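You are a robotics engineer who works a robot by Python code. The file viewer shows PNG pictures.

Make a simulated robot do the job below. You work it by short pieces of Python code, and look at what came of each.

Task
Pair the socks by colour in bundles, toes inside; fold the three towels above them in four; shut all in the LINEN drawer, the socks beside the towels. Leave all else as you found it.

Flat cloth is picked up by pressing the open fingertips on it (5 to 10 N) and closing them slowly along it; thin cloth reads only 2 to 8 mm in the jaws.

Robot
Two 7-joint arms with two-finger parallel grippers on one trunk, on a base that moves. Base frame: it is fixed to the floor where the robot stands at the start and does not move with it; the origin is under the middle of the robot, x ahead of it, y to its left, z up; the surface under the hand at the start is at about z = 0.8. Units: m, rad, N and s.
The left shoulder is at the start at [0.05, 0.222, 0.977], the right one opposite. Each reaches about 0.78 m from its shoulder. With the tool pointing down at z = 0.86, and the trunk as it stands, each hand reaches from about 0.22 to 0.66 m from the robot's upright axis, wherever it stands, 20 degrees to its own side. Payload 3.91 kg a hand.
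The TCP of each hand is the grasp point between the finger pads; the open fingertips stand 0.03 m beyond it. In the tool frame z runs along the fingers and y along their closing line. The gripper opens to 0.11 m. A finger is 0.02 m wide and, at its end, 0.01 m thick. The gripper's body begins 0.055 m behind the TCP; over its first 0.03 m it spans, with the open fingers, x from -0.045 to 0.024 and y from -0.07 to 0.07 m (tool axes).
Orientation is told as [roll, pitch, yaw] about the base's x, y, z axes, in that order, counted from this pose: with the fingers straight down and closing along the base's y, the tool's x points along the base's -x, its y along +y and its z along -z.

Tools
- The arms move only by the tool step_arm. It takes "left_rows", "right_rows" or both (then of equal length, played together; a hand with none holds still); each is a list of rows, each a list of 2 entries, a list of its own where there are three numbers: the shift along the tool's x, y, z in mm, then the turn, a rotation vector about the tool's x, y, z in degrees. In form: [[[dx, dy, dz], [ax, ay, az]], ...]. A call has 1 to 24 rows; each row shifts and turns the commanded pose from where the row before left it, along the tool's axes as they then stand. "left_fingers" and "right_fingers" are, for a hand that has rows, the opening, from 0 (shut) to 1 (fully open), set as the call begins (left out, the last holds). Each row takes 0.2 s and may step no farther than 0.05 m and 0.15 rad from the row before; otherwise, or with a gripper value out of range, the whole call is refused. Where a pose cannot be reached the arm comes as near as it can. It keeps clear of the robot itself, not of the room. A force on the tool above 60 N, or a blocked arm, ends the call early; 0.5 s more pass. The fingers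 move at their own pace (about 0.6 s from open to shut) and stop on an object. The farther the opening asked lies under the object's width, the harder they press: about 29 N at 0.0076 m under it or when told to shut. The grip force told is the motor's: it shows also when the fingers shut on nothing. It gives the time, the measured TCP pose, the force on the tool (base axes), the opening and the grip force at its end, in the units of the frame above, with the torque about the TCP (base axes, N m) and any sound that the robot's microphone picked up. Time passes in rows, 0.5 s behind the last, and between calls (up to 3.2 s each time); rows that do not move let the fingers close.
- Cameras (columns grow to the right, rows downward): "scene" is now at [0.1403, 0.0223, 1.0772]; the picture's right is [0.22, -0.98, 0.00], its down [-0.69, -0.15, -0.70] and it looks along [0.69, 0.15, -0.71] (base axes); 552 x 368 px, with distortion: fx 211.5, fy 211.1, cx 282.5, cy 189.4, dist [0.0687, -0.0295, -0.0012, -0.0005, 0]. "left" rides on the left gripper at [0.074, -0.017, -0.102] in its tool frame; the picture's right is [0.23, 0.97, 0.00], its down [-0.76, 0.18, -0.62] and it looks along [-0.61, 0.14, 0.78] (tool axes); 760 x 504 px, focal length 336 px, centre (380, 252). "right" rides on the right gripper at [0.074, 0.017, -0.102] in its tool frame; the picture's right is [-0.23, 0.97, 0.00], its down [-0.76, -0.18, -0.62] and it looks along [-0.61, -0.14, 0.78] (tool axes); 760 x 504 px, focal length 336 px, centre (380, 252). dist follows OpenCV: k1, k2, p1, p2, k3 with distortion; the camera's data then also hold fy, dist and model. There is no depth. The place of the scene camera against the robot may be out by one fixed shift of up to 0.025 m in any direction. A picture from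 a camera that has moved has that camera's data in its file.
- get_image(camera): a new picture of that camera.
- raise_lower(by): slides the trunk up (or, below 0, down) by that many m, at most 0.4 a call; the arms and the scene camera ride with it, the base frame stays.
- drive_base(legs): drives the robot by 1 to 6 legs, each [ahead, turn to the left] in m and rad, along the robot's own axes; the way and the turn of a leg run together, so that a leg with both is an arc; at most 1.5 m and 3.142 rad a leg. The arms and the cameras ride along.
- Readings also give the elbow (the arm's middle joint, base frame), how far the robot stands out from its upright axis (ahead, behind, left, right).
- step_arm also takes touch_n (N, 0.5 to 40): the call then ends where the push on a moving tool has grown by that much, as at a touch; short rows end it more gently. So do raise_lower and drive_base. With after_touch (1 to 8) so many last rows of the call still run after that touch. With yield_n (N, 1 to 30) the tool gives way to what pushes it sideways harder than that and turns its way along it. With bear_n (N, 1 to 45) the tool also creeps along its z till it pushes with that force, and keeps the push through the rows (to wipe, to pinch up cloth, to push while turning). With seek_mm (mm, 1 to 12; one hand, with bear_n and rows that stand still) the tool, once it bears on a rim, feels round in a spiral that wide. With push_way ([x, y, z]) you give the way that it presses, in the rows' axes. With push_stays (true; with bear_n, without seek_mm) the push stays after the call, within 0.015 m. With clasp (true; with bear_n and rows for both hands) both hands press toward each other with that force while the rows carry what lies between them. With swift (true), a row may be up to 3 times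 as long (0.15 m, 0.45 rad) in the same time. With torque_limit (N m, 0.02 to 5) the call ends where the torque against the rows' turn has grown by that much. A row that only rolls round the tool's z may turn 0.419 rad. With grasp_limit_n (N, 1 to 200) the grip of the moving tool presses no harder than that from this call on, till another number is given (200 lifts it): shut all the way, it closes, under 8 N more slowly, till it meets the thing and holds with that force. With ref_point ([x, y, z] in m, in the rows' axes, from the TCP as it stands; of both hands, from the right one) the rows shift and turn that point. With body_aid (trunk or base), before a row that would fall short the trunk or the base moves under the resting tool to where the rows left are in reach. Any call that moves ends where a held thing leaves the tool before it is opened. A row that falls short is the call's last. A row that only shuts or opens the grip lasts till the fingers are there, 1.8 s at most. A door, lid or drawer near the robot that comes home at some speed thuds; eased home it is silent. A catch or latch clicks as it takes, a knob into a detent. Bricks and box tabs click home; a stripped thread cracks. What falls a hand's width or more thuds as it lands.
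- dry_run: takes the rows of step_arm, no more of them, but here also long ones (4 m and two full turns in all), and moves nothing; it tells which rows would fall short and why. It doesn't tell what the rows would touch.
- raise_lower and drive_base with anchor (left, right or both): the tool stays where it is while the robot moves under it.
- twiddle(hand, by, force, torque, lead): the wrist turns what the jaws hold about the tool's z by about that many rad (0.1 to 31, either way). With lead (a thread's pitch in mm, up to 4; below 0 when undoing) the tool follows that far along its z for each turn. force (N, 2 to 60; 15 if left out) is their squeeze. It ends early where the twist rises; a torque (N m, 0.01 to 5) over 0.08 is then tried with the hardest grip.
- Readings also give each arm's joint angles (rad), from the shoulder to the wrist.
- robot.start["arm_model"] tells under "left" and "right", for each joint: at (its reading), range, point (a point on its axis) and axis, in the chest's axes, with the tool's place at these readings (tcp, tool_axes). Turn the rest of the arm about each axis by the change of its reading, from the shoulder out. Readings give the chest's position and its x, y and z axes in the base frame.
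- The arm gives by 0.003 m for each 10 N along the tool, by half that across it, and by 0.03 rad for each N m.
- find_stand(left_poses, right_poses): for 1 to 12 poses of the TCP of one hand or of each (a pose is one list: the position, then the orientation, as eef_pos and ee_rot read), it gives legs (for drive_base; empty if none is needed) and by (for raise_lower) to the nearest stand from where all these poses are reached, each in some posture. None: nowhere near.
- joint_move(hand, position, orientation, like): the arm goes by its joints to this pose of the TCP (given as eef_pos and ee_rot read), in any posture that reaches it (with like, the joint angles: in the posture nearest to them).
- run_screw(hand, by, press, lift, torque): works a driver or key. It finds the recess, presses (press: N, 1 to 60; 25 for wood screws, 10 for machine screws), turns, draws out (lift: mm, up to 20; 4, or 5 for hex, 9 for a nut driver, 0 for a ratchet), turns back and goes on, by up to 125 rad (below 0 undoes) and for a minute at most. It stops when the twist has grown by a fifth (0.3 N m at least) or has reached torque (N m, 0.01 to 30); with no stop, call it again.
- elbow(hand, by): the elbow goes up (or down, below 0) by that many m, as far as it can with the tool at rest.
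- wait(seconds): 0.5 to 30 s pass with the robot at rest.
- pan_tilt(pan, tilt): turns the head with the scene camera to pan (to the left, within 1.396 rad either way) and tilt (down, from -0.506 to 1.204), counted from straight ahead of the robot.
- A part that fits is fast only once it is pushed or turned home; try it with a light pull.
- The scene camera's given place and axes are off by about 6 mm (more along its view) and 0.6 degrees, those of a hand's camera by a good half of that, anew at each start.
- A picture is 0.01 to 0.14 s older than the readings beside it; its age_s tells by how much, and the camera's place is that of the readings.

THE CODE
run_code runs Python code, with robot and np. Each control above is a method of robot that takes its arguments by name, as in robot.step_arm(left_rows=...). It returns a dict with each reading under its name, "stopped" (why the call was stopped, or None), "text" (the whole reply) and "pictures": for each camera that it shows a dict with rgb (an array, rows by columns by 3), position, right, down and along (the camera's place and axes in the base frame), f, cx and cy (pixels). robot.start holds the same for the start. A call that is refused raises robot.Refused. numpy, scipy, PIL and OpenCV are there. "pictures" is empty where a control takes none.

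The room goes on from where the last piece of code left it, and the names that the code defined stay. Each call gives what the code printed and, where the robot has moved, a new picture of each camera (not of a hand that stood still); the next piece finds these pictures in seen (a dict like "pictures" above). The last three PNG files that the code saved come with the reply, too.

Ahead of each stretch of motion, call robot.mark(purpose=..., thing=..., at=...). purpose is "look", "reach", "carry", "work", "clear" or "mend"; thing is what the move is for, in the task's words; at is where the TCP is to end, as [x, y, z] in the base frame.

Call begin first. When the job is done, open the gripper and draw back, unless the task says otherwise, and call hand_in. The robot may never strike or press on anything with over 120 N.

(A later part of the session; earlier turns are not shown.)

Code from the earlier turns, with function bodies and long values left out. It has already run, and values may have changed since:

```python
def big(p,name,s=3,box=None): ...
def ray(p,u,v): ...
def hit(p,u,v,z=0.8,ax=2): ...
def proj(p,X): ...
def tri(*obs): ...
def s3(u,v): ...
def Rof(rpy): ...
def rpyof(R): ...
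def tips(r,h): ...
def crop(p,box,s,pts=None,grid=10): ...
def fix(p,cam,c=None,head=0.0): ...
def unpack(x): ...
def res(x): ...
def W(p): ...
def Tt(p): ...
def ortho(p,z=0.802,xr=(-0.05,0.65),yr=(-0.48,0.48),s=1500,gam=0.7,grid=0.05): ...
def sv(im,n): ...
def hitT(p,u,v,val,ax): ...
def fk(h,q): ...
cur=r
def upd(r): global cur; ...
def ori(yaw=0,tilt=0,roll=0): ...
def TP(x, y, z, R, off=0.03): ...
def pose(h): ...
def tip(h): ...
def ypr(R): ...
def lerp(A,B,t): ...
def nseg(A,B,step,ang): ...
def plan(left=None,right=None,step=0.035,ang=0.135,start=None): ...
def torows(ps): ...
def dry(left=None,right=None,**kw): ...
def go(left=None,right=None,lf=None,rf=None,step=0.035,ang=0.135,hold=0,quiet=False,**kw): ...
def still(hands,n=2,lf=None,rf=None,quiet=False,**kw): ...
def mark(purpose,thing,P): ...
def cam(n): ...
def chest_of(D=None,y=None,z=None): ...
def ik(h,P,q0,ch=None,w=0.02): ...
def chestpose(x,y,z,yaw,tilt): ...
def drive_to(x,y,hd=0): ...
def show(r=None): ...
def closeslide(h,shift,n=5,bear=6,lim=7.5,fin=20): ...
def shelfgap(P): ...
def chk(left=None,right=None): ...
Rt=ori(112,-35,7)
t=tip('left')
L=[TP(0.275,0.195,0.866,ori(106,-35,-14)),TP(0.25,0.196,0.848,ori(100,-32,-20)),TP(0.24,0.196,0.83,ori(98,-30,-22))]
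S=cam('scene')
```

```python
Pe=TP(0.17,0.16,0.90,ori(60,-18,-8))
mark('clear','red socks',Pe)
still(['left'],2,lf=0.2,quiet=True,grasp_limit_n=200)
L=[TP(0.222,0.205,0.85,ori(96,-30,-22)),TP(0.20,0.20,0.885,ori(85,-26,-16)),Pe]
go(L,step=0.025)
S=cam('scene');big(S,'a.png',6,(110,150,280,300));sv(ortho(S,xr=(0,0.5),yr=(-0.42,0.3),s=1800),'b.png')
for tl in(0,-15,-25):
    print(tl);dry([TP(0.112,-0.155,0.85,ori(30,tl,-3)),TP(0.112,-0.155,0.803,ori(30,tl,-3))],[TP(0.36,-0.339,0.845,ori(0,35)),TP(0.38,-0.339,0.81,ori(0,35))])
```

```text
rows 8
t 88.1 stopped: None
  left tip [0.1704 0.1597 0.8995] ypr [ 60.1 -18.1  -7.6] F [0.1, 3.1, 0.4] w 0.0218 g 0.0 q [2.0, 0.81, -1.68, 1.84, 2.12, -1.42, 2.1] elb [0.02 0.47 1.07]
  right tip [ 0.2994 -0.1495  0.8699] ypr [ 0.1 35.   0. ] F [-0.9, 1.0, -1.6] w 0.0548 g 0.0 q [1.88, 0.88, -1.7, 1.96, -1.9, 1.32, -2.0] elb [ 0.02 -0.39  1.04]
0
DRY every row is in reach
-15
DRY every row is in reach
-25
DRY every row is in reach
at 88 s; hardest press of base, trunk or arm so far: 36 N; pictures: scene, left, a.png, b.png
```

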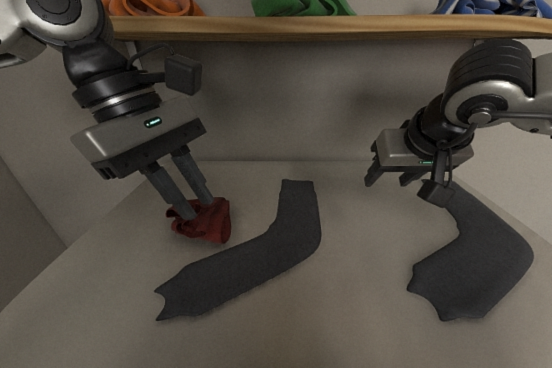

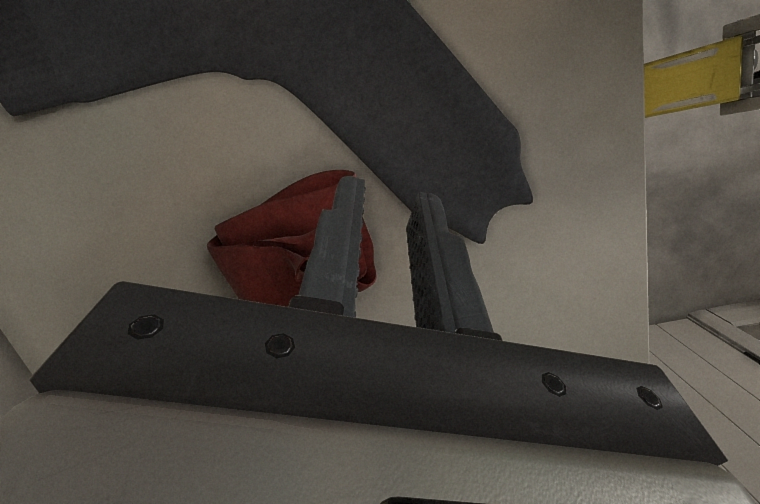

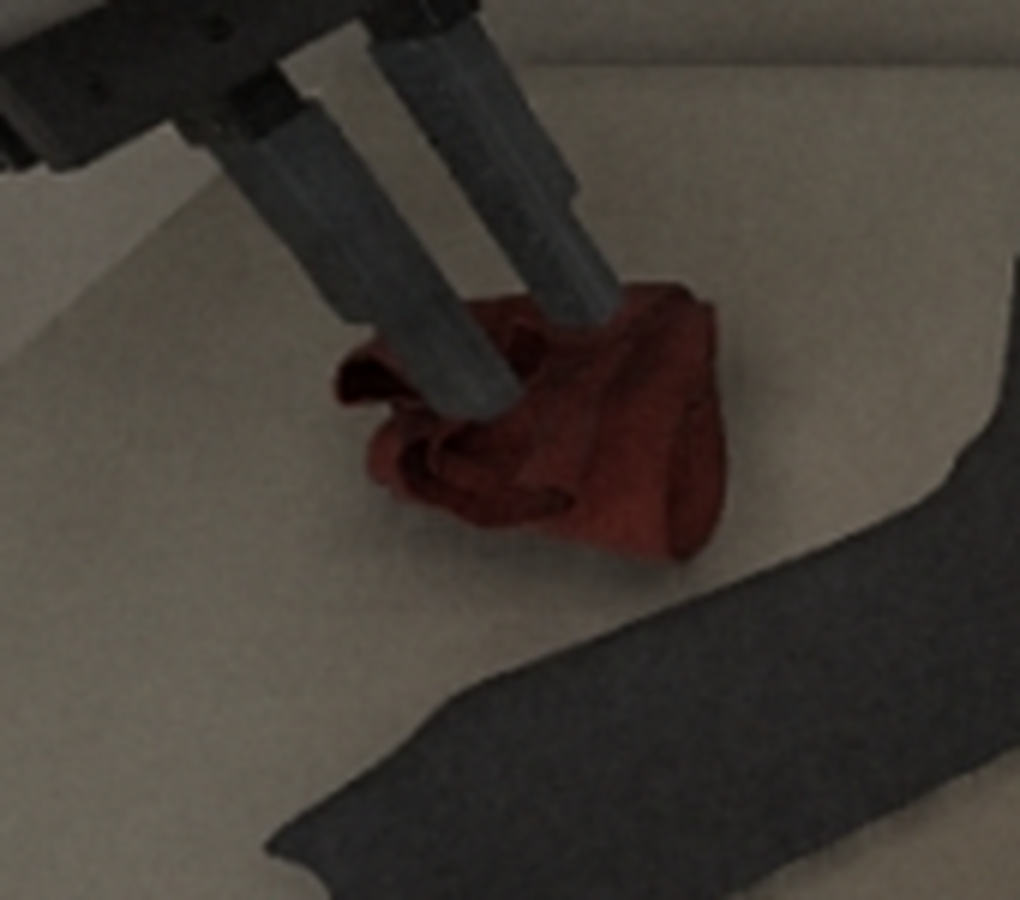

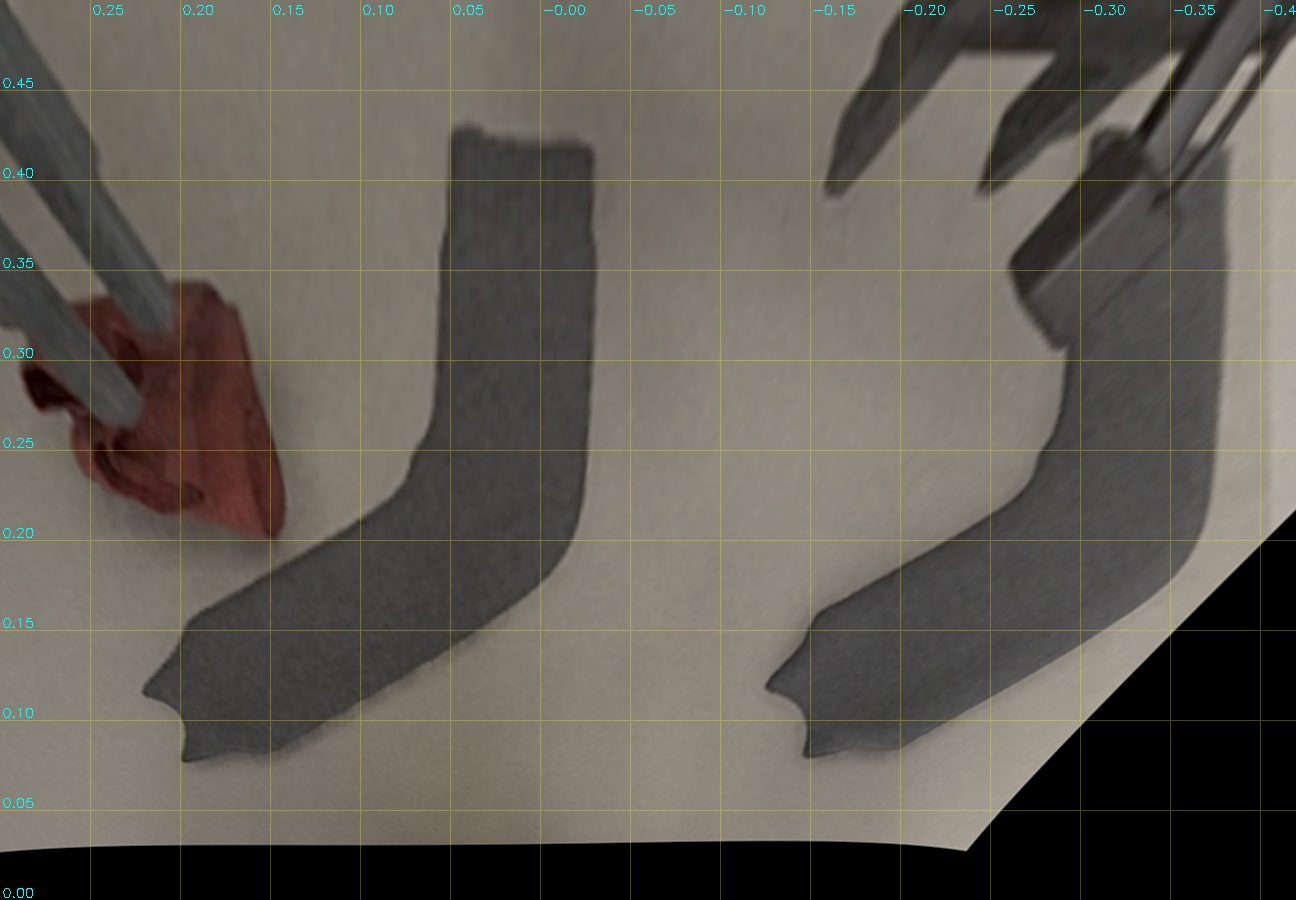

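```python
RLg=ori(30,-10,-2);RRg=ori(-2,35)
gl=(0.111,-0.157);gr=(0.384,-0.342)
L=[TP(gl[0]+0.005,gl[1]+0.02,0.85,RLg),TP(*gl,0.808,RLg)];Rr=[TP(gr[0]-0.025,gr[1]+0.005,0.845,RRg),TP(gr[0]-0.003,gr[1],0.813,RRg)]
chk(L,Rr)
mark('reach','grey sock',L[-1])
go(L,Rr,lf=0.37,rf=0.34,step=[0.04,0.018])
t=tip('left');t2=tip('right')
go([TP(t[0],t[1],0.8005,RLg)],[TP(gr[0],gr[1],0.8052,RRg)],step=0.003,hold=1)
```

```text
shelf gap {'left': np.float64(0.093), 'right': np.float64(0.068)} DRY every row is in reach
rows 11
t 90.8 stopped: None
  left tip [ 0.1128 -0.1575  0.8082] ypr [30.2 -9.8 -2.2] F [-0.5, 1.1, 1.3] w 0.0407 g 0.1 q [1.84, -0.34, -1.71, 1.15, 2.04, -1.37, 1.95] elb [0.08 0.15 1.05]
  right tip [ 0.3798 -0.3419  0.8126] ypr [-2.1 34.9  0.1] F [-0.9, 1.2, -0.5] w 0.0366 g 0.0 q [1.7, 1.08, -1.71, 1.47, -1.8, 1.01, -2.62] elb [-0.02 -0.43  1.  ]
rows 4
t 91.7 stopped: None
  left tip [ 0.1127 -0.1568  0.8022] ypr [ 30.2 -10.   -2.3] F [-0.1, 1.2, 5.5] w 0.0407 g 0.2 q [1.82, -0.33, -1.72, 1.15, 2.03, -1.36, 1.95] elb [0.09 0.15 1.04]
  right tip [ 0.3843 -0.3419  0.8089] ypr [-2.1 35.2  0.2] F [-2.7, 0.8, 2.7] w 0.0366 g 0.1 q [1.69, 1.07, -1.71, 1.45, -1.8, 1.0, -2.62] elb [-0.02 -0.43  0.99]
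at 92 s; hardest press of base, trunk or arm so far: 36 N; pictures: scene, right, left
```

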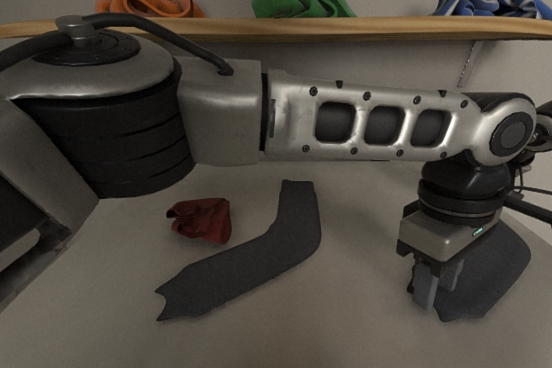

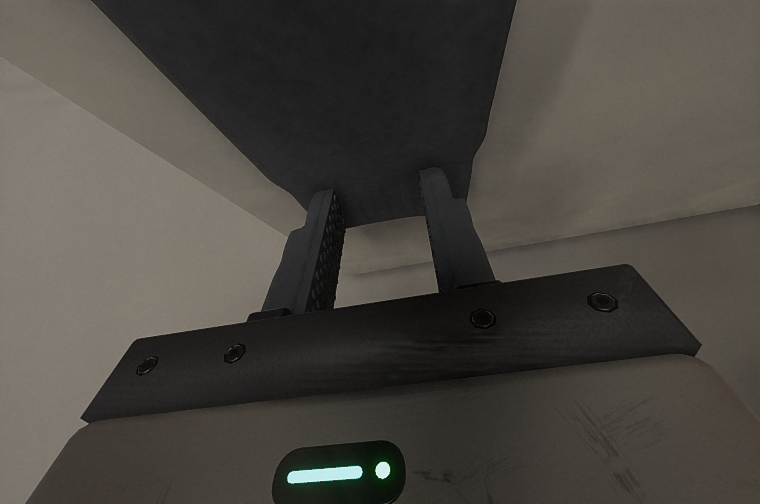

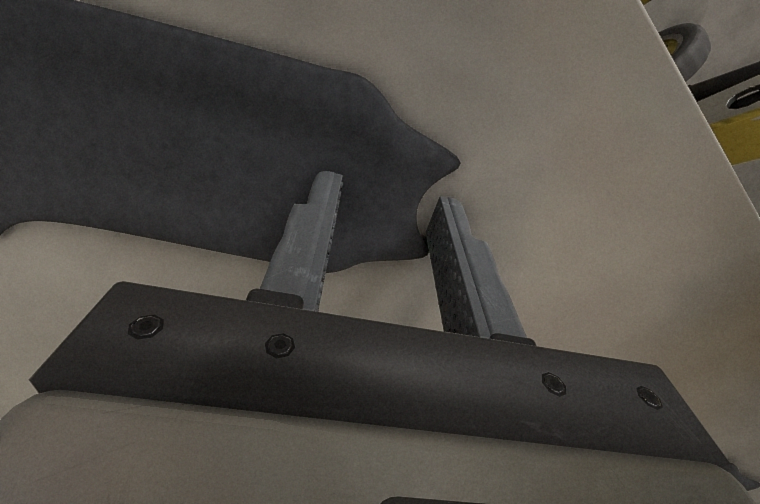

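```python
t=tip('left');t2=tip('right');d=np.array([-0.5,0.866])
go([TP(t[0]-0.013*d[0],t[1]-0.013*d[1],t[2]-0.001,RLg)],[TP(t2[0]+0.001,t2[1],t2[2]-0.002,RRg)],lf=0,rf=0,step=0.003,hold=5,grasp_limit_n=15)
t=tip('left');t2=tip('right')
assert cur['left_gripper_width']>0.0015 and cur['right_gripper_width']>0.0015
fl=t[:2]+[-0.002,0.347];fr=t2[:2]+[-0.001,0.353];print(fl,fr)
L=[TP(t[0]-0.005,t[1]+0.003,0.85,RLg),TP(t[0]-0.025,t[1]+0.04,0.915,RLg),TP(fl[0]-0.037,fl[1]-0.06,0.91,RLg)]
Rr=[TP(t2[0]-0.008,t2[1]+0.002,0.855,ori(-2,38)),TP(t2[0]-0.028,t2[1]+0.04,0.92,ori(0,42)),TP(fr[0]-0.037,fr[1]-0.06,0.915,ori(0,42))]
chk(L,Rr)
mark('carry','grey sock',TP(*fl,0.808,RLg))
go(L,Rr,step=0.028)
```

```text
rows 10
t 94.3 stopped: None
  left tip [ 0.1195 -0.1686  0.8027] ypr [ 30.1 -10.2  -2. ] F [-0.3, 1.5, 7.1] w 0.0037 g 15.2 q [1.81, -0.39, -1.71, 1.04, 2.04, -1.4, 1.9] elb [0.08 0.14 1.04]
  right tip [ 0.3855 -0.3419  0.8089] ypr [-2.4 35.4  0.2] F [-1.7, 1.8, 7.3] w 0.0037 g 15.9 q [1.69, 1.06, -1.7, 1.45, -1.8, 0.99, -2.62] elb [-0.02 -0.43  0.99]
[0.1175 0.1784] [0.3845 0.0111]
shelf gap {'left': np.float64(0.132), 'right': np.float64(0.051)} DRY every row is in reach
rows 15
t 97.7 stopped: None
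  left tip [0.0818 0.1186 0.9079] ypr [ 29.7 -10.   -1.5] F [-0.2, 0.4, -1.3] w 0.0037 g 14.9 q [2.02, 0.61, -1.55, 1.99, 2.18, -1.58, 1.93] elb [0.05 0.42 1.09]
  right tip [ 0.3467 -0.0488  0.908 ] ypr [ 0.3 41.5 -0.5] F [-0.6, -0.1, -0.1] w 0.0033 g 15.4 q [1.88, 0.52, -1.66, 1.72, -1.98, 1.36, -1.88] elb [ 0.08 -0.31  1.06]
at 98 s; hardest press of base, trunk or arm so far: 36 N; pictures: scene, right, left
```

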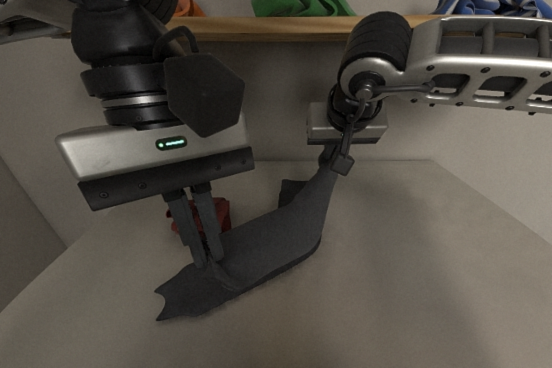

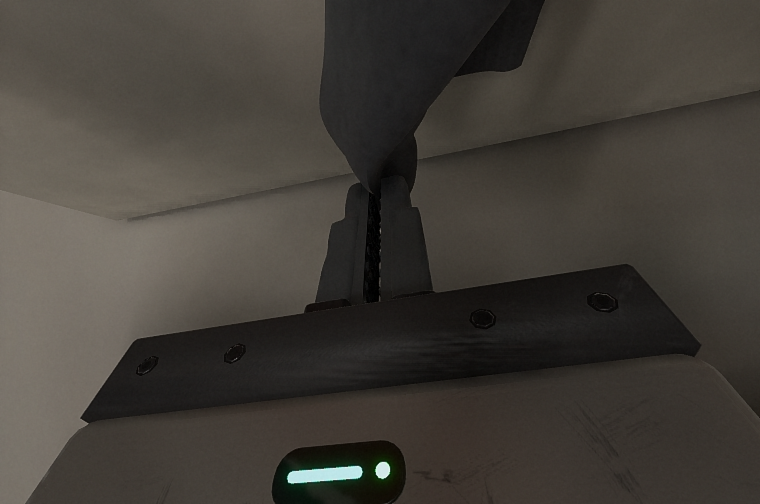

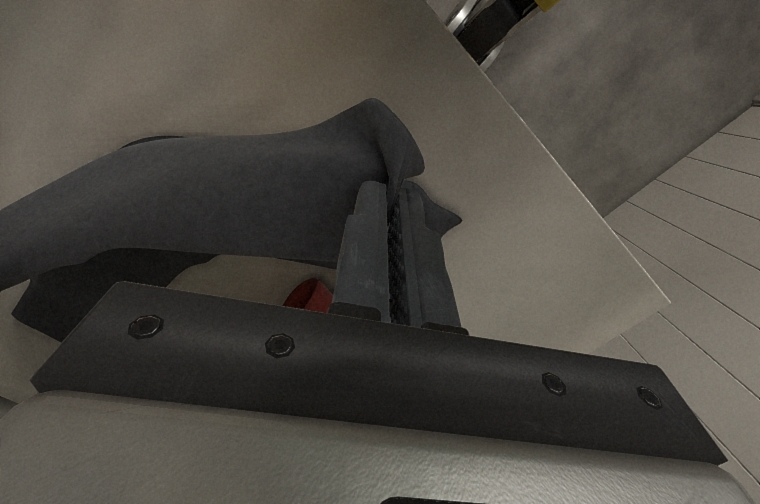

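```python
arc=[(1,0.884),(0.5,0.862),(0.15,0.835),(0,0.808)]
L=[TP(fl[0]-0.037*k,fl[1]-0.06*k,z,RLg) for k,z in arc];Rr=[TP(fr[0]-0.037*k,fr[1]-0.06*k,z+0.005,ori(0,38)) for k,z in arc]
go(L,Rr,step=0.018,quiet=True)
sv(cam('left')['rgb'],'a.png')
Pe=TP(0.29,-0.17,0.875,ori(-15,30))
mark('clear','grey sock',Pe)
still(['left','right'],2,lf=0.5,rf=0.45,quiet=True,grasp_limit_n=200)
go([TP(fl[0]-0.002,fl[1]+0.003,0.835,ori(30,-4,-3)),TP(0.113,0.183,0.838,ori(30,0,-5))],[TP(0.36,0.005,0.855,ori(0,38)),Pe],step=0.035)
S=cam('scene');sv(ortho(S,z=0.804,xr=(0,0.5),yr=(-0.1,0.3),s=1800),'b.png')
Lc=cam('left');sv(ortho(Lc,z=0.803,xr=(0.04,0.24),yr=(0.05,0.25),s=3500,grid=0.02),'c.png')
```

```text
rows 8
t 104.0 stopped: None
  left tip [0.1132 0.1828 0.8373] ypr [29.8 -0.2 -5.1] F [0.4, 0.1, -0.1] w 0.0551 g 0.1 q [1.93, 0.84, -1.67, 2.19, 1.84, -1.49, 1.85] elb [0.02 0.47 1.05]
  right tip [ 0.2898 -0.1705  0.8745] ypr [-15.3  29.9   0.4] F [0.6, 1.4, -0.7] w 0.0492 g 0.0 q [1.89, 0.83, -1.67, 1.89, -1.83, 1.5, -1.81] elb [ 0.03 -0.38  1.04]
at 104 s; hardest press of base, trunk or arm so far: 36 N; pictures: scene, right, left, a.png, b.png, c.png
```

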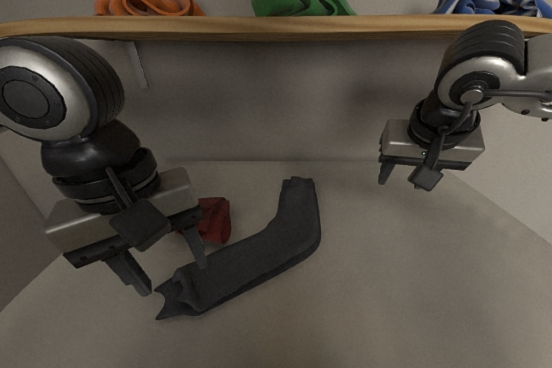

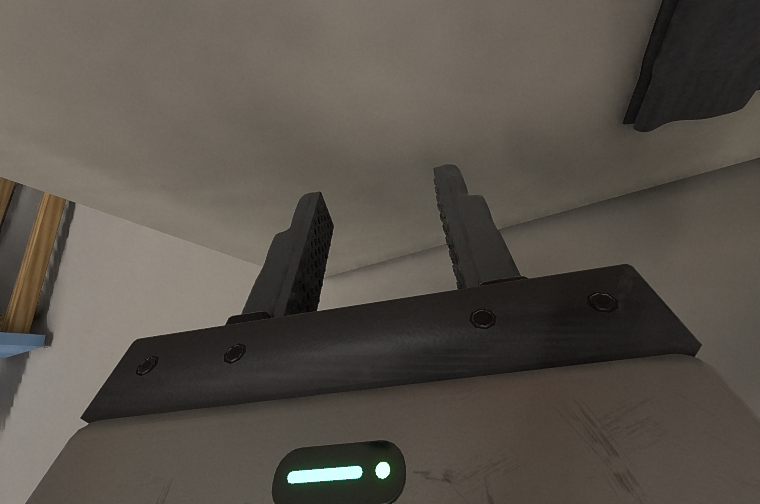

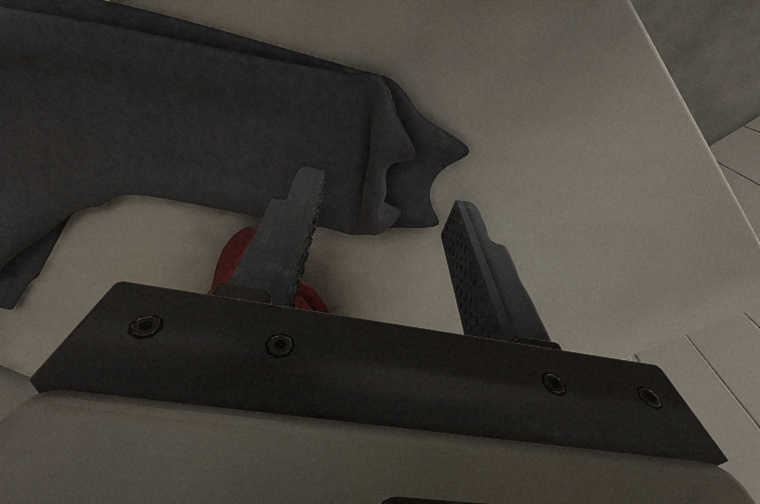

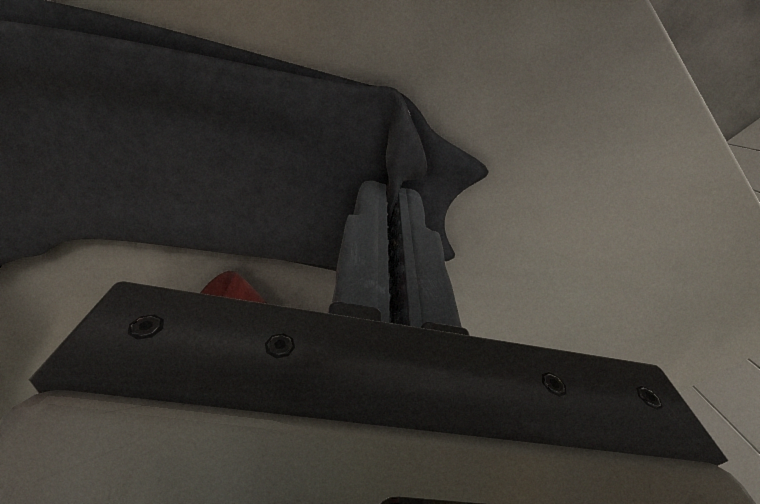

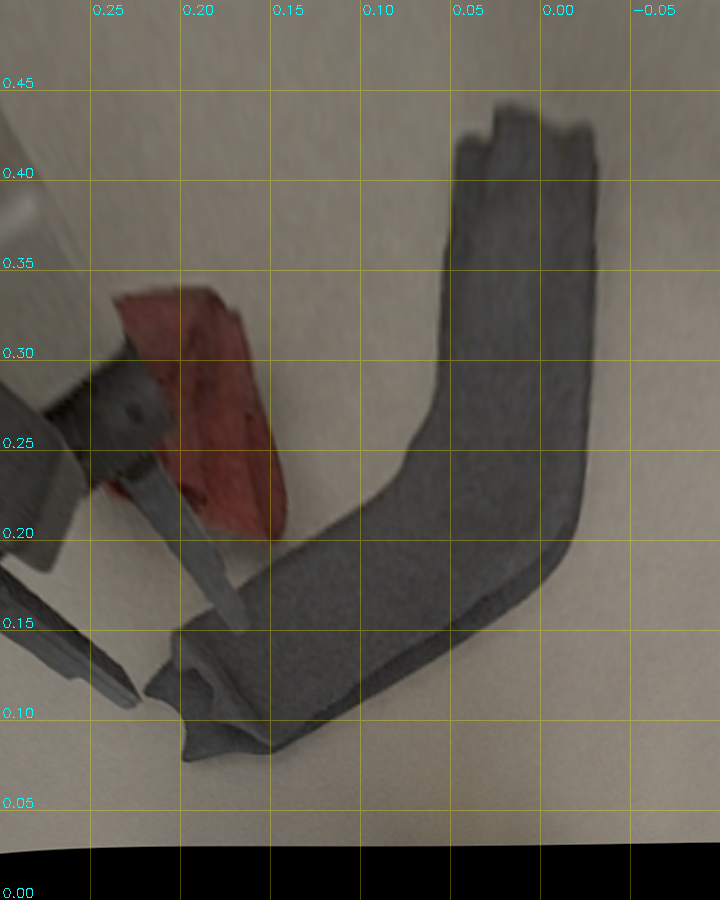

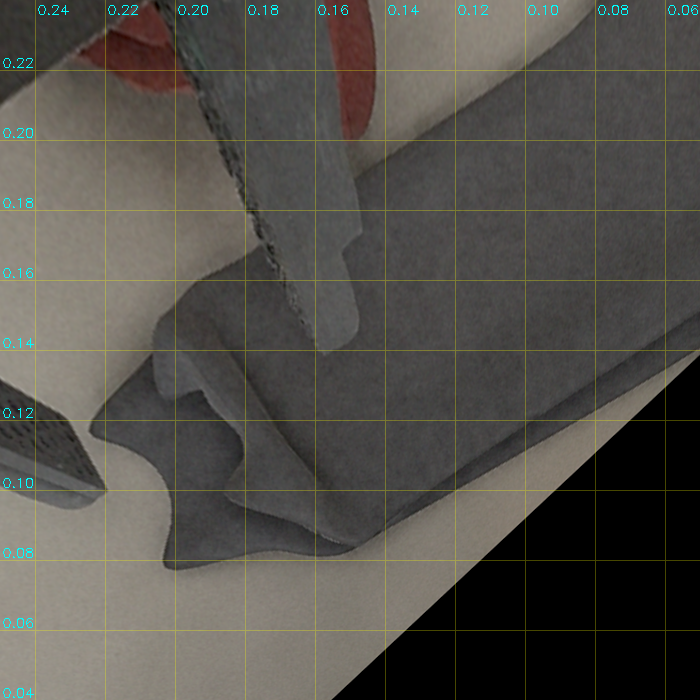

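```python
def H(h,w): return {h:w}
def FG(h,v): return {h[0]+'f':v}
def press(h,f=6,n=4): return still([h],n,bear_n=f,quiet=True)
def shut(h,shift,R2=None,dz=-0.002,lim=15,quiet=False):
    t=tip(h);R2=pose(h)[1] if R2 is None else R2
    n=int(np.ceil(cur[h+'_gripper_width']/0.0048))+1
    k=max(1,int(n*0.6));s=max(np.linalg.norm(np.r_[shift,dz])/k,1e-4)*1.02
    return go(**H(h,[TP(t[0]+shift[0],t[1]+shift[1],t[2]+dz,R2)]),**FG(h,0),step=s,hold=max(n-k,1),grasp_limit_n=lim,quiet=quiet)
Rt=ori(30,0,-4);g=(0.113,0.187)
mark('reach','grey socks (toes)',TP(*g,0.803,Rt))
go([TP(*g,0.812,Rt),TP(*g,0.8015,Rt)],step=[0.015,0.004],hold=1)
shut('left',-0.02*d,ori(30,0,-2))
sv(cam('left')['rgb'],'a.png')
p0=tip('left')[:2];e=np.array([0.53,-0.848])
pts=[(0.008,0.83,0),(0.035,0.857,5),(0.07,0.865,10)]
L=[TP(*(p0+e*s),z,ori(31,0,ro)) for s,z,ro in pts]
mark('work','grey socks (toes to heel)',TP(*(p0+e*0.13),0.818,Rt))
go(L,step=0.018)
```

```text
rows 6
t 105.3 stopped: None
  left tip [0.1123 0.1876 0.8023] ypr [30.3  0.3 -4.2] F [0.7, 1.8, 1.8] w 0.0551 g 0.1 q [1.86, 0.85, -1.72, 2.22, 1.74, -1.45, 1.87] elb [0.02 0.48 1.03]
  right tip [ 0.2899 -0.1702  0.8742] ypr [-15.2  29.9   0.3] F [0.6, 1.4, -0.9] w 0.0492 g 0.0 q [1.89, 0.83, -1.67, 1.89, -1.83, 1.5, -1.81] elb [ 0.03 -0.38  1.04]
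rows 14
t 108.2 stopped: None
  left tip [0.1232 0.1689 0.8027] ypr [29.7  0.2 -2.1] F [0.5, 0.4, 5.9] w 0.0052 g 15.1 q [1.87, 0.74, -1.74, 2.13, 1.76, -1.45, 1.88] elb [0.04 0.45 1.04]
  right tip [ 0.2897 -0.1705  0.8743] ypr [-15.3  29.9   0.3] F [0.2, 0.7, -0.1] w 0.0492 g 0.1 q [1.89, 0.83, -1.67, 1.89, -1.83, 1.5, -1.81] elb [ 0.03 -0.38  1.04]
rows 8
t 110.3 stopped: None
  left tip [0.16   0.1107 0.8613] ypr [31.1 -0.4 10.3] F [-0.2, 2.0, -0.7] w 0.0052 g 14.8 q [1.94, 0.35, -1.69, 1.67, 1.97, -1.72, 1.84] elb [0.08 0.35 1.08]
  right tip [ 0.2899 -0.17    0.8743] ypr [-15.2  29.9   0.3] F [-0.2, 0.4, -0.2] w 0.0492 g 0.0 q [1.89, 0.83, -1.67, 1.89, -1.83, 1.5, -1.81] elb [ 0.03 -0.38  1.04]
at 110 s; hardest press of base, trunk or arm so far: 36 N; pictures: scene, left, a.png
```

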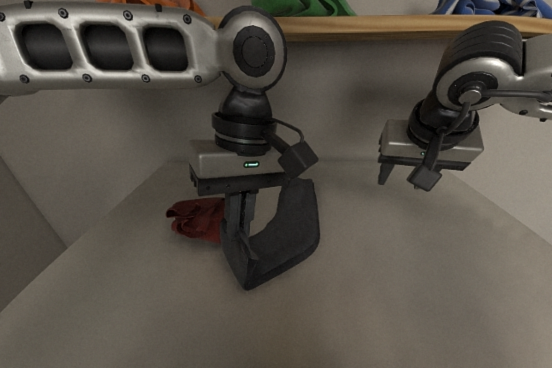

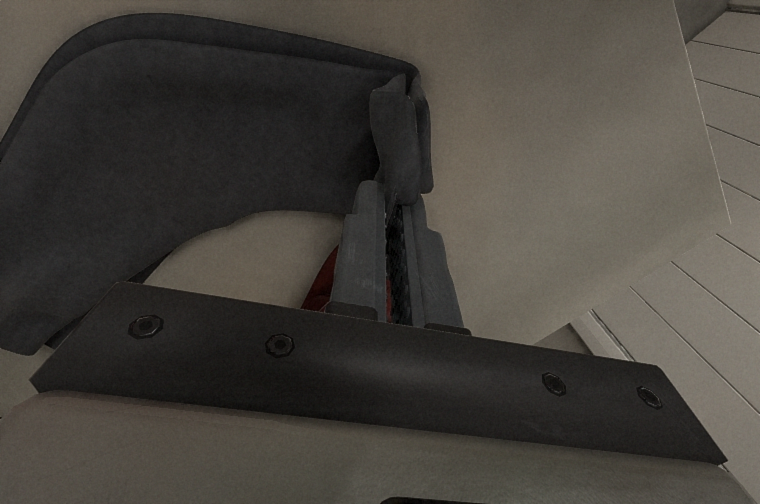

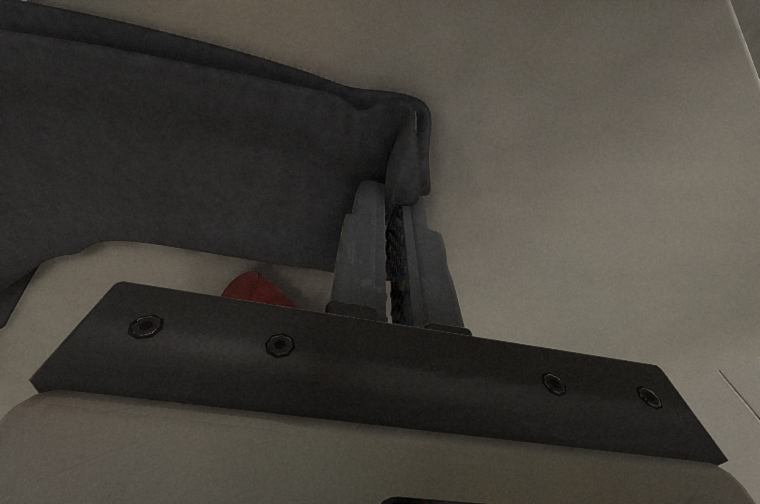

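```python
pts=[(0.102,0.852,16),(0.124,0.833,20),(0.133,0.818,22)]
L=[TP(*(p0+e*s),z,ori(31,0,ro)) for s,z,ro in pts]
chk(L)
go(L,step=0.016,quiet=True)
Pend=TP(*(p0+e*0.085),0.865,ori(31,0,-4))
mark('clear','grey socks',Pend)
still(['left'],2,lf=0.25,quiet=True,grasp_limit_n=200)
go([TP(*(p0+e*0.147),0.842,ori(31,0,18)),TP(*(p0+e*0.13),0.868,ori(31,0,8)),Pend],step=0.022)
Lc=cam('left');sv(ortho(Lc,z=0.81,xr=(0.08,0.30),yr=(-0.05,0.17),s=3500,grid=0.02),'a.png')
```

```text
shelf gap {'left': np.float64(0.063)} DRY every row is in reach
rows 7
t 114.7 stopped: None
  left tip [0.1676 0.0964 0.8645] ypr [30.9  0.2 -4.4] F [0.1, -0.3, 0.9] w 0.027 g 0.0 q [1.93, 0.48, -1.64, 1.83, 1.88, -1.52, 1.87] elb [0.07 0.39 1.07]
  right tip [ 0.2899 -0.1704  0.8742] ypr [-15.3  29.9   0.3] F [-0.3, 0.6, 0.1] w 0.0492 g 0.1 q [1.89, 0.83, -1.67, 1.89, -1.83, 1.5, -1.81] elb [ 0.03 -0.38  1.04]
at 115 s; hardest press of base, trunk or arm so far: 36 N; pictures: scene, left, a.png
```

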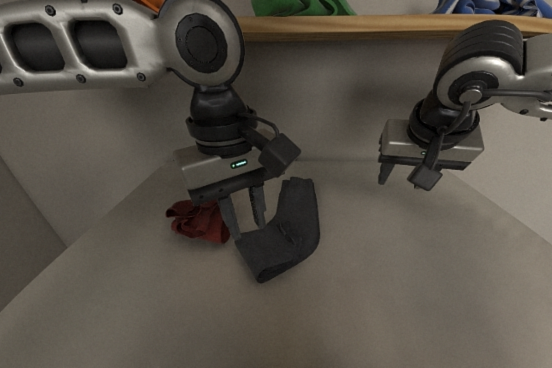

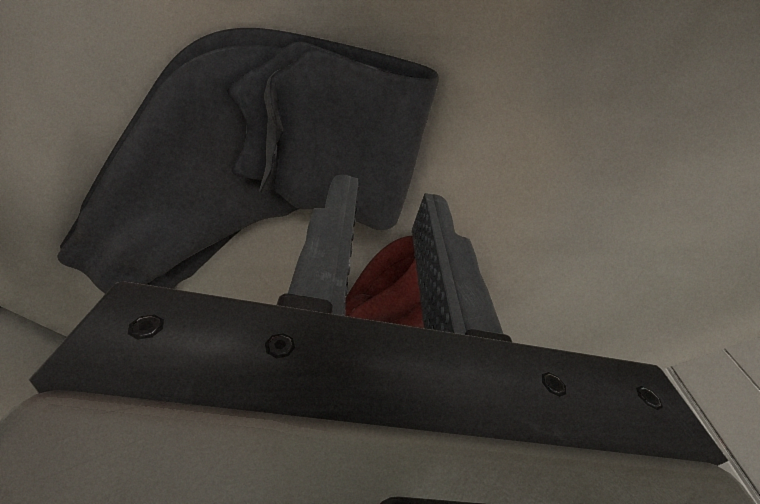

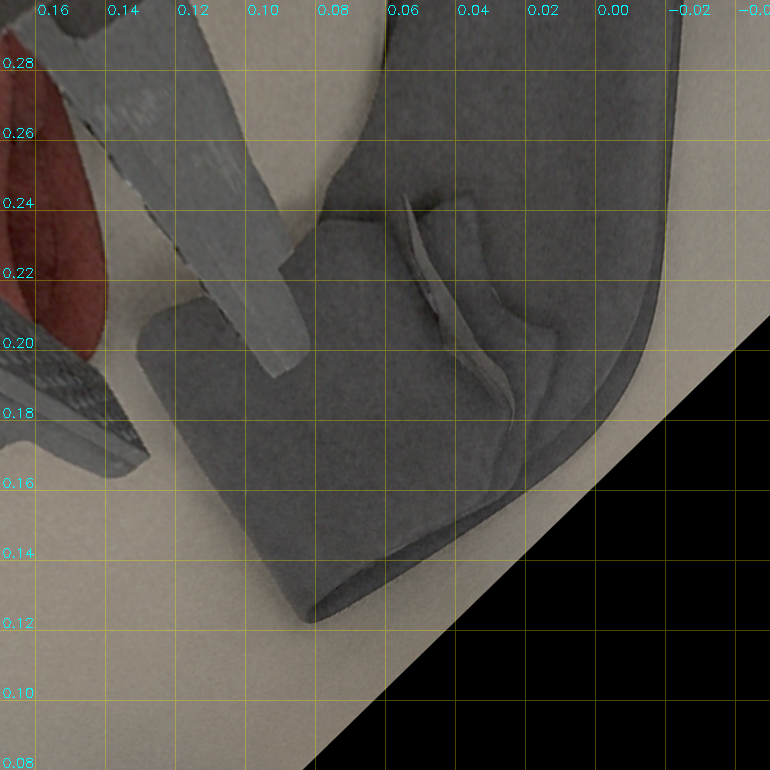

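```python
d=np.array([-0.52,0.854]);end=np.array([0.161,0.107]);g=end-0.011*d;Rt=ori(31,0,-8)
mark('reach','grey socks (folded foot)',TP(*g,0.805,Rt))
go([TP(*g,0.835,Rt),TP(*g,0.812,Rt),TP(*g,0.8035,Rt)],lf=0.36,step=[0.02,0.015,0.004],hold=1)
shut('left',-0.012*d,ori(31,0,-5),dz=-0.0015)
assert cur['left_gripper_width']>0.004
t=tip('left')
L=[TP(t[0]+0.007,t[1]-0.009,0.83,ori(37,0,-5)),TP(0.197,0.056,0.856,ori(52,0,0)),TP(0.233,0.03,0.86,ori(69,0,0)),TP(0.263,0.018,0.847,ori(82,0,0)),TP(0.28,0.012,0.825,ori(86,0,0))]
chk(L)
mark('work','grey socks (foot over the heel)',L[-1])
go(L,step=0.016)
```

```text
rows 8
t 116.4 stopped: None
  left tip [0.1665 0.0978 0.8049] ypr [30.9 -0.2 -7.8] F [-0.3, 1.8, 5.1] w 0.04 g 0.1 q [1.83, 0.53, -1.71, 1.93, 1.74, -1.36, 1.91] elb [0.07 0.4  1.04]
  right tip [ 0.2898 -0.1702  0.8743] ypr [-15.2  29.9   0.3] F [-0.7, 0.2, -0.1] w 0.0492 g 0.0 q [1.89, 0.83, -1.68, 1.89, -1.83, 1.5, -1.81] elb [ 0.03 -0.38  1.04]
rows 11
t 118.7 stopped: None
  left tip [0.1732 0.0873 0.8058] ypr [31.1 -0.  -5.2] F [-0.5, 2.4, 8.4] w 0.0067 g 22.8 q [1.83, 0.46, -1.71, 1.85, 1.76, -1.4, 1.9] elb [0.08 0.38 1.05]
  right tip [ 0.2896 -0.1702  0.8744] ypr [-15.2  29.9   0.3] F [-0.2, 0.0, -0.5] w 0.0492 g 0.1 q [1.89, 0.83, -1.68, 1.89, -1.83, 1.5, -1.81] elb [ 0.03 -0.38  1.04]
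shelf gap {'left': np.float64(0.019)} DRY every row is in reach
rows 13
t 121.9 stopped: None
  left tip [0.2801 0.013  0.8207] ypr [85.7  0.4  0.5] F [-0.4, 1.2, 2.0] w 0.0063 g 21.8 q [1.82, -0.02, -1.78, 1.0, 1.9, -1.54, 2.48] elb [0.11 0.24 1.05]
  right tip [ 0.2899 -0.1702  0.8743] ypr [-15.2  29.9   0.3] F [0.2, 0.1, 0.6] w 0.0492 g 0.0 q [1.89, 0.83, -1.67, 1.89, -1.83, 1.5, -1.81] elb [ 0.03 -0.38  1.04]
at 122 s; hardest press of base, trunk or arm so far: 36 N; pictures: scene, left
```

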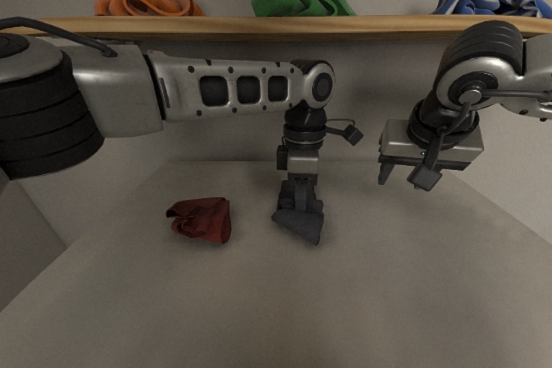

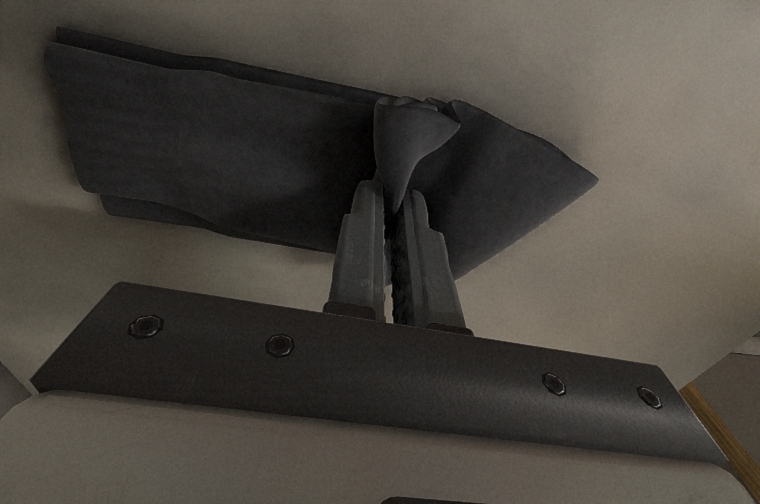

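```python
Rt=ori(-112,-35,-7)
L=[TP(0.283,0.013,0.845,ori(86,0,-3)),TP(0.26,0.04,0.88,ori(70,-5,-8)),TP(0.17,0.2,0.92,ori(30,0,-5)),TP(0.15,0.27,0.93,ori(0,10,0))]
Rr=[TP(0.29,-0.17,0.875,ori(-25,25)),TP(0.285,-0.17,0.872,ori(-50,10,10)),TP(0.30,-0.09,0.868,ori(-95,-22,8)),TP(0.375,-0.002,0.855,ori(-112,-37,-3))]
chk(L,Rr)
mark('reach','grey socks (cuffs)',TP(0.409,0.012,0.808,Rt))
still(['left'],2,lf=0.22,quiet=True,grasp_limit_n=200)
go(L,Rr,rf=0.42,step=0.03)
Rc=cam('right');sv(ortho(Rc,z=0.803,xr=(0.18,0.48),yr=(-0.1,0.12),s=3000,grid=0.02),'a.png')
```

```text
shelf gap {'left': np.float64(0.013), 'right': np.float64(0.006)} DRY every row is in reach
rows 19
t 127.4 stopped: None
  left tip [0.1502 0.2701 0.9285] ypr [-0.1 10.4 -0.1] F [0.9, 0.1, 0.3] w 0.0244 g 0.0 q [2.04, 1.01, -1.51, 2.05, 1.85, -1.76, 1.06] elb [-0.03  0.51  1.06]
  right tip [ 0.3752 -0.0025  0.8541] ypr [-112.2  -36.7   -3.3] F [0.6, -0.4, -1.6] w 0.0462 g 0.0 q [1.6, 0.45, -1.43, 1.09, -1.23, 1.2, -0.59] elb [ 0.1  -0.29  0.99]
at 127 s; hardest press of base, trunk or arm so far: 36 N; pictures: scene, right, left, a.png
```

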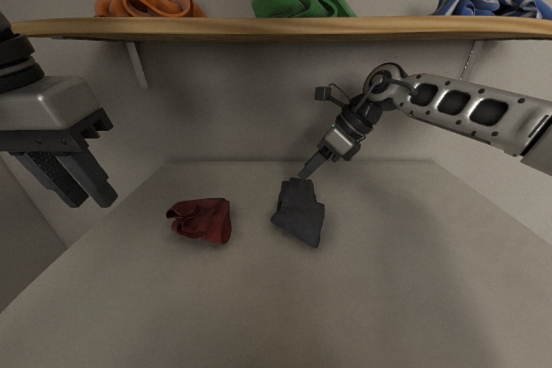

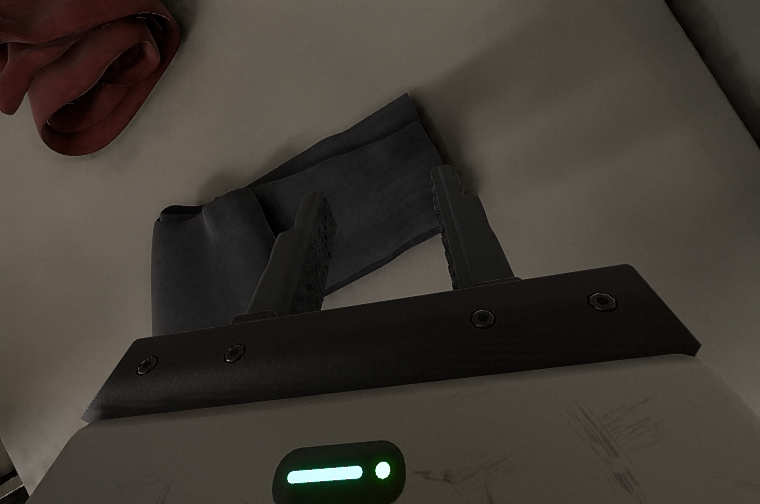

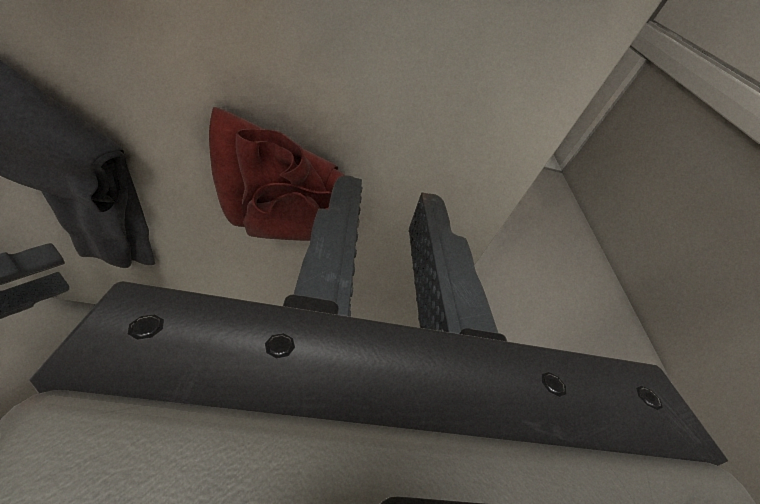

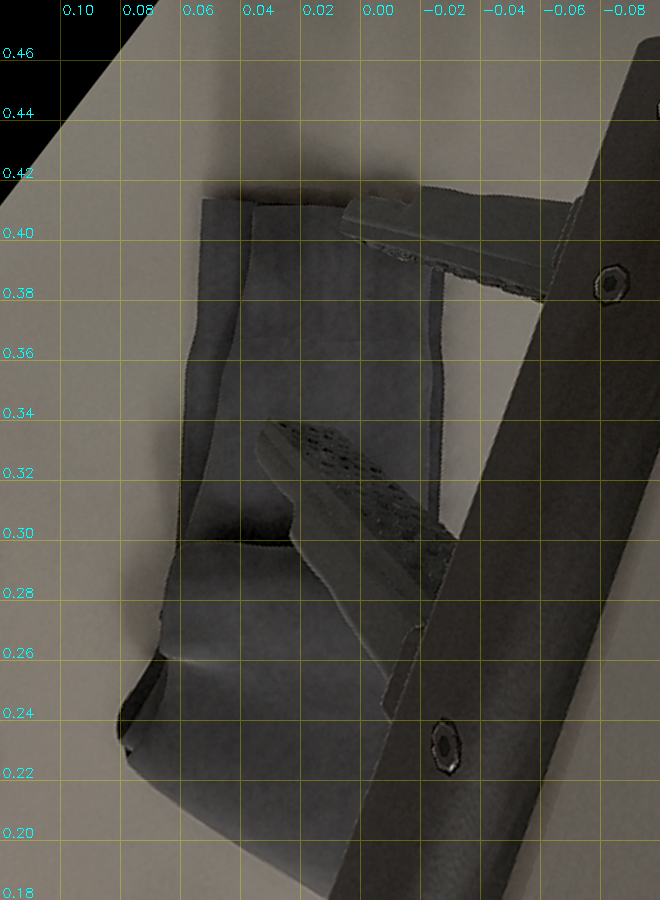

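```python
Rt=ori(-110,-35,-6)
Rr=[TP(0.400,0.017,0.833,Rt),TP(0.403,0.02,0.813,Rt),TP(0.403,0.02,0.806,Rt)]
chk(None,Rr)
go(None,Rr,step=[0.025,0.013,0.004],hold=1)
shut('right',np.array([-0.015,0.003]),ori(-110,-35,-3),dz=-0.002)
t=tip('right');assert cur['right_gripper_width']>0.003
Rr=[TP(t[0]-0.012,t[1]-0.002,0.835,ori(-110,-35,-2)),TP(0.345,t[1]-0.003,0.865,ori(-110,-38,3)),TP(0.305,t[1]-0.004,0.875,ori(-110,-38,10))]
chk(None,Rr)
mark('work','grey socks (cuffs over the roll)',TP(0.24,0.018,0.83,Rt))
go(None,Rr,step=0.018)
```

```text
shelf gap {'right': np.float64(0.024)} DRY every row is in reach
rows 7
t 128.9 stopped: None
  left tip [0.1496 0.2698 0.9287] ypr [ 0.  10.3 -0.1] F [0.8, 0.7, 0.3] w 0.0244 g 0.1 q [2.04, 1.01, -1.51, 2.05, 1.85, -1.76, 1.06] elb [-0.03  0.51  1.06]
  right tip [0.403  0.0198 0.8096] ypr [-110.2  -35.1   -6. ] F [1.0, 0.0, 6.0] w 0.0462 g 0.3 q [1.54, 0.21, -1.42, 0.69, -1.19, 1.27, -0.84] elb [ 0.12 -0.22  0.97]
rows 12
t 131.7 stopped: None
  left tip [0.1494 0.27   0.9288] ypr [ 0.  10.4 -0.1] F [0.8, 0.8, 0.3] w 0.0244 g 0.0 q [2.04, 1.01, -1.51, 2.05, 1.85, -1.76, 1.06] elb [-0.03  0.51  1.06]
  right tip [0.3881 0.0241 0.8109] ypr [-109.8  -35.6   -2.9] F [0.4, 0.8, 9.7] w 0.0052 g 15.1 q [1.54, 0.32, -1.45, 0.94, -1.25, 1.17, -0.69] elb [ 0.11 -0.25  0.97]
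shelf gap {'right': np.float64(0.023)} DRY every row is in reach
rows 8
t 133.8 stopped: None
  left tip [0.1501 0.2698 0.9285] ypr [ 0.  10.3 -0.1] F [0.5, 1.1, 1.0] w 0.0244 g 0.0 q [2.04, 1.01, -1.51, 2.05, 1.85, -1.76, 1.06] elb [-0.03  0.51  1.06]
  right tip [0.3047 0.0203 0.8681] ypr [-110.2  -37.4    9.9] F [0.4, 0.0, -0.3] w 0.0048 g 14.1 q [1.72, 0.62, -1.57, 1.7, -1.55, 0.98, -0.04] elb [ 0.07 -0.34  1.02]
at 134 s; hardest press of base, trunk or arm so far: 36 N; pictures: scene, right
```

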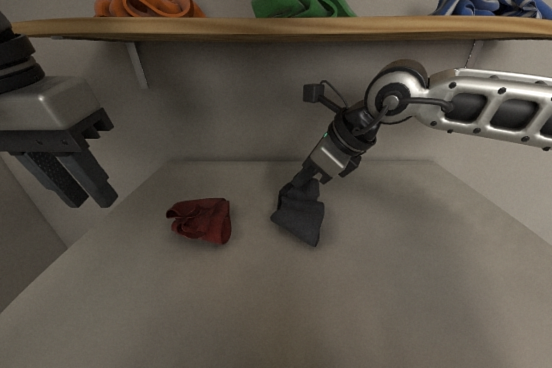

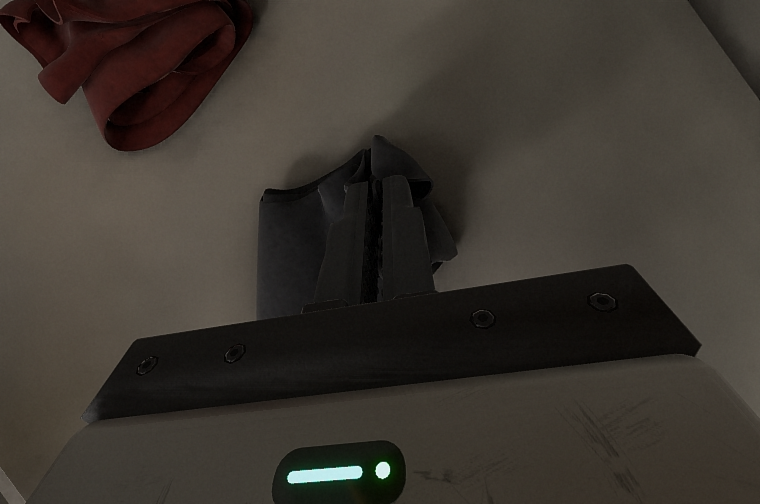

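```python
Rr=[TP(0.272,0.019,0.866,ori(-110,-35,14)),TP(0.248,0.019,0.848,ori(-110,-32,20)),TP(0.238,0.019,0.83,ori(-110,-30,22))]
go(None,Rr,step=0.016,quiet=True)
Pe=TP(0.14,-0.2,0.93,ori(-40,5,0))
mark('clear','grey socks',Pe)
still(['right'],2,rf=0.2,quiet=True,grasp_limit_n=200)
go(None,[TP(0.22,0.01,0.85,ori(-108,-30,22)),TP(0.195,0.0,0.885,ori(-98,-26,16)),Pe],step=0.03)
S=cam('scene');big(S,'a.png',6,(150,170,350,270))
```

```text
rows 12
t 139.2 stopped: None
  left tip [0.1501 0.2698 0.9286] ypr [ 0.  10.3 -0.1] F [0.4, 1.2, 1.0] w 0.0244 g 0.1 q [2.04, 1.01, -1.51, 2.05, 1.85, -1.76, 1.06] elb [-0.03  0.51  1.06]
  right tip [ 0.1391 -0.2001  0.9301] ypr [-40.1   4.9   0. ] F [2.2, 0.9, -1.5] w 0.0218 g 0.1 q [2.06, 1.01, -1.53, 2.0, -1.22, 1.88, -1.4] elb [-0.02 -0.42  1.06]
at 139 s; hardest press of base, trunk or arm so far: 36 N; pictures: scene, right, a.png
```

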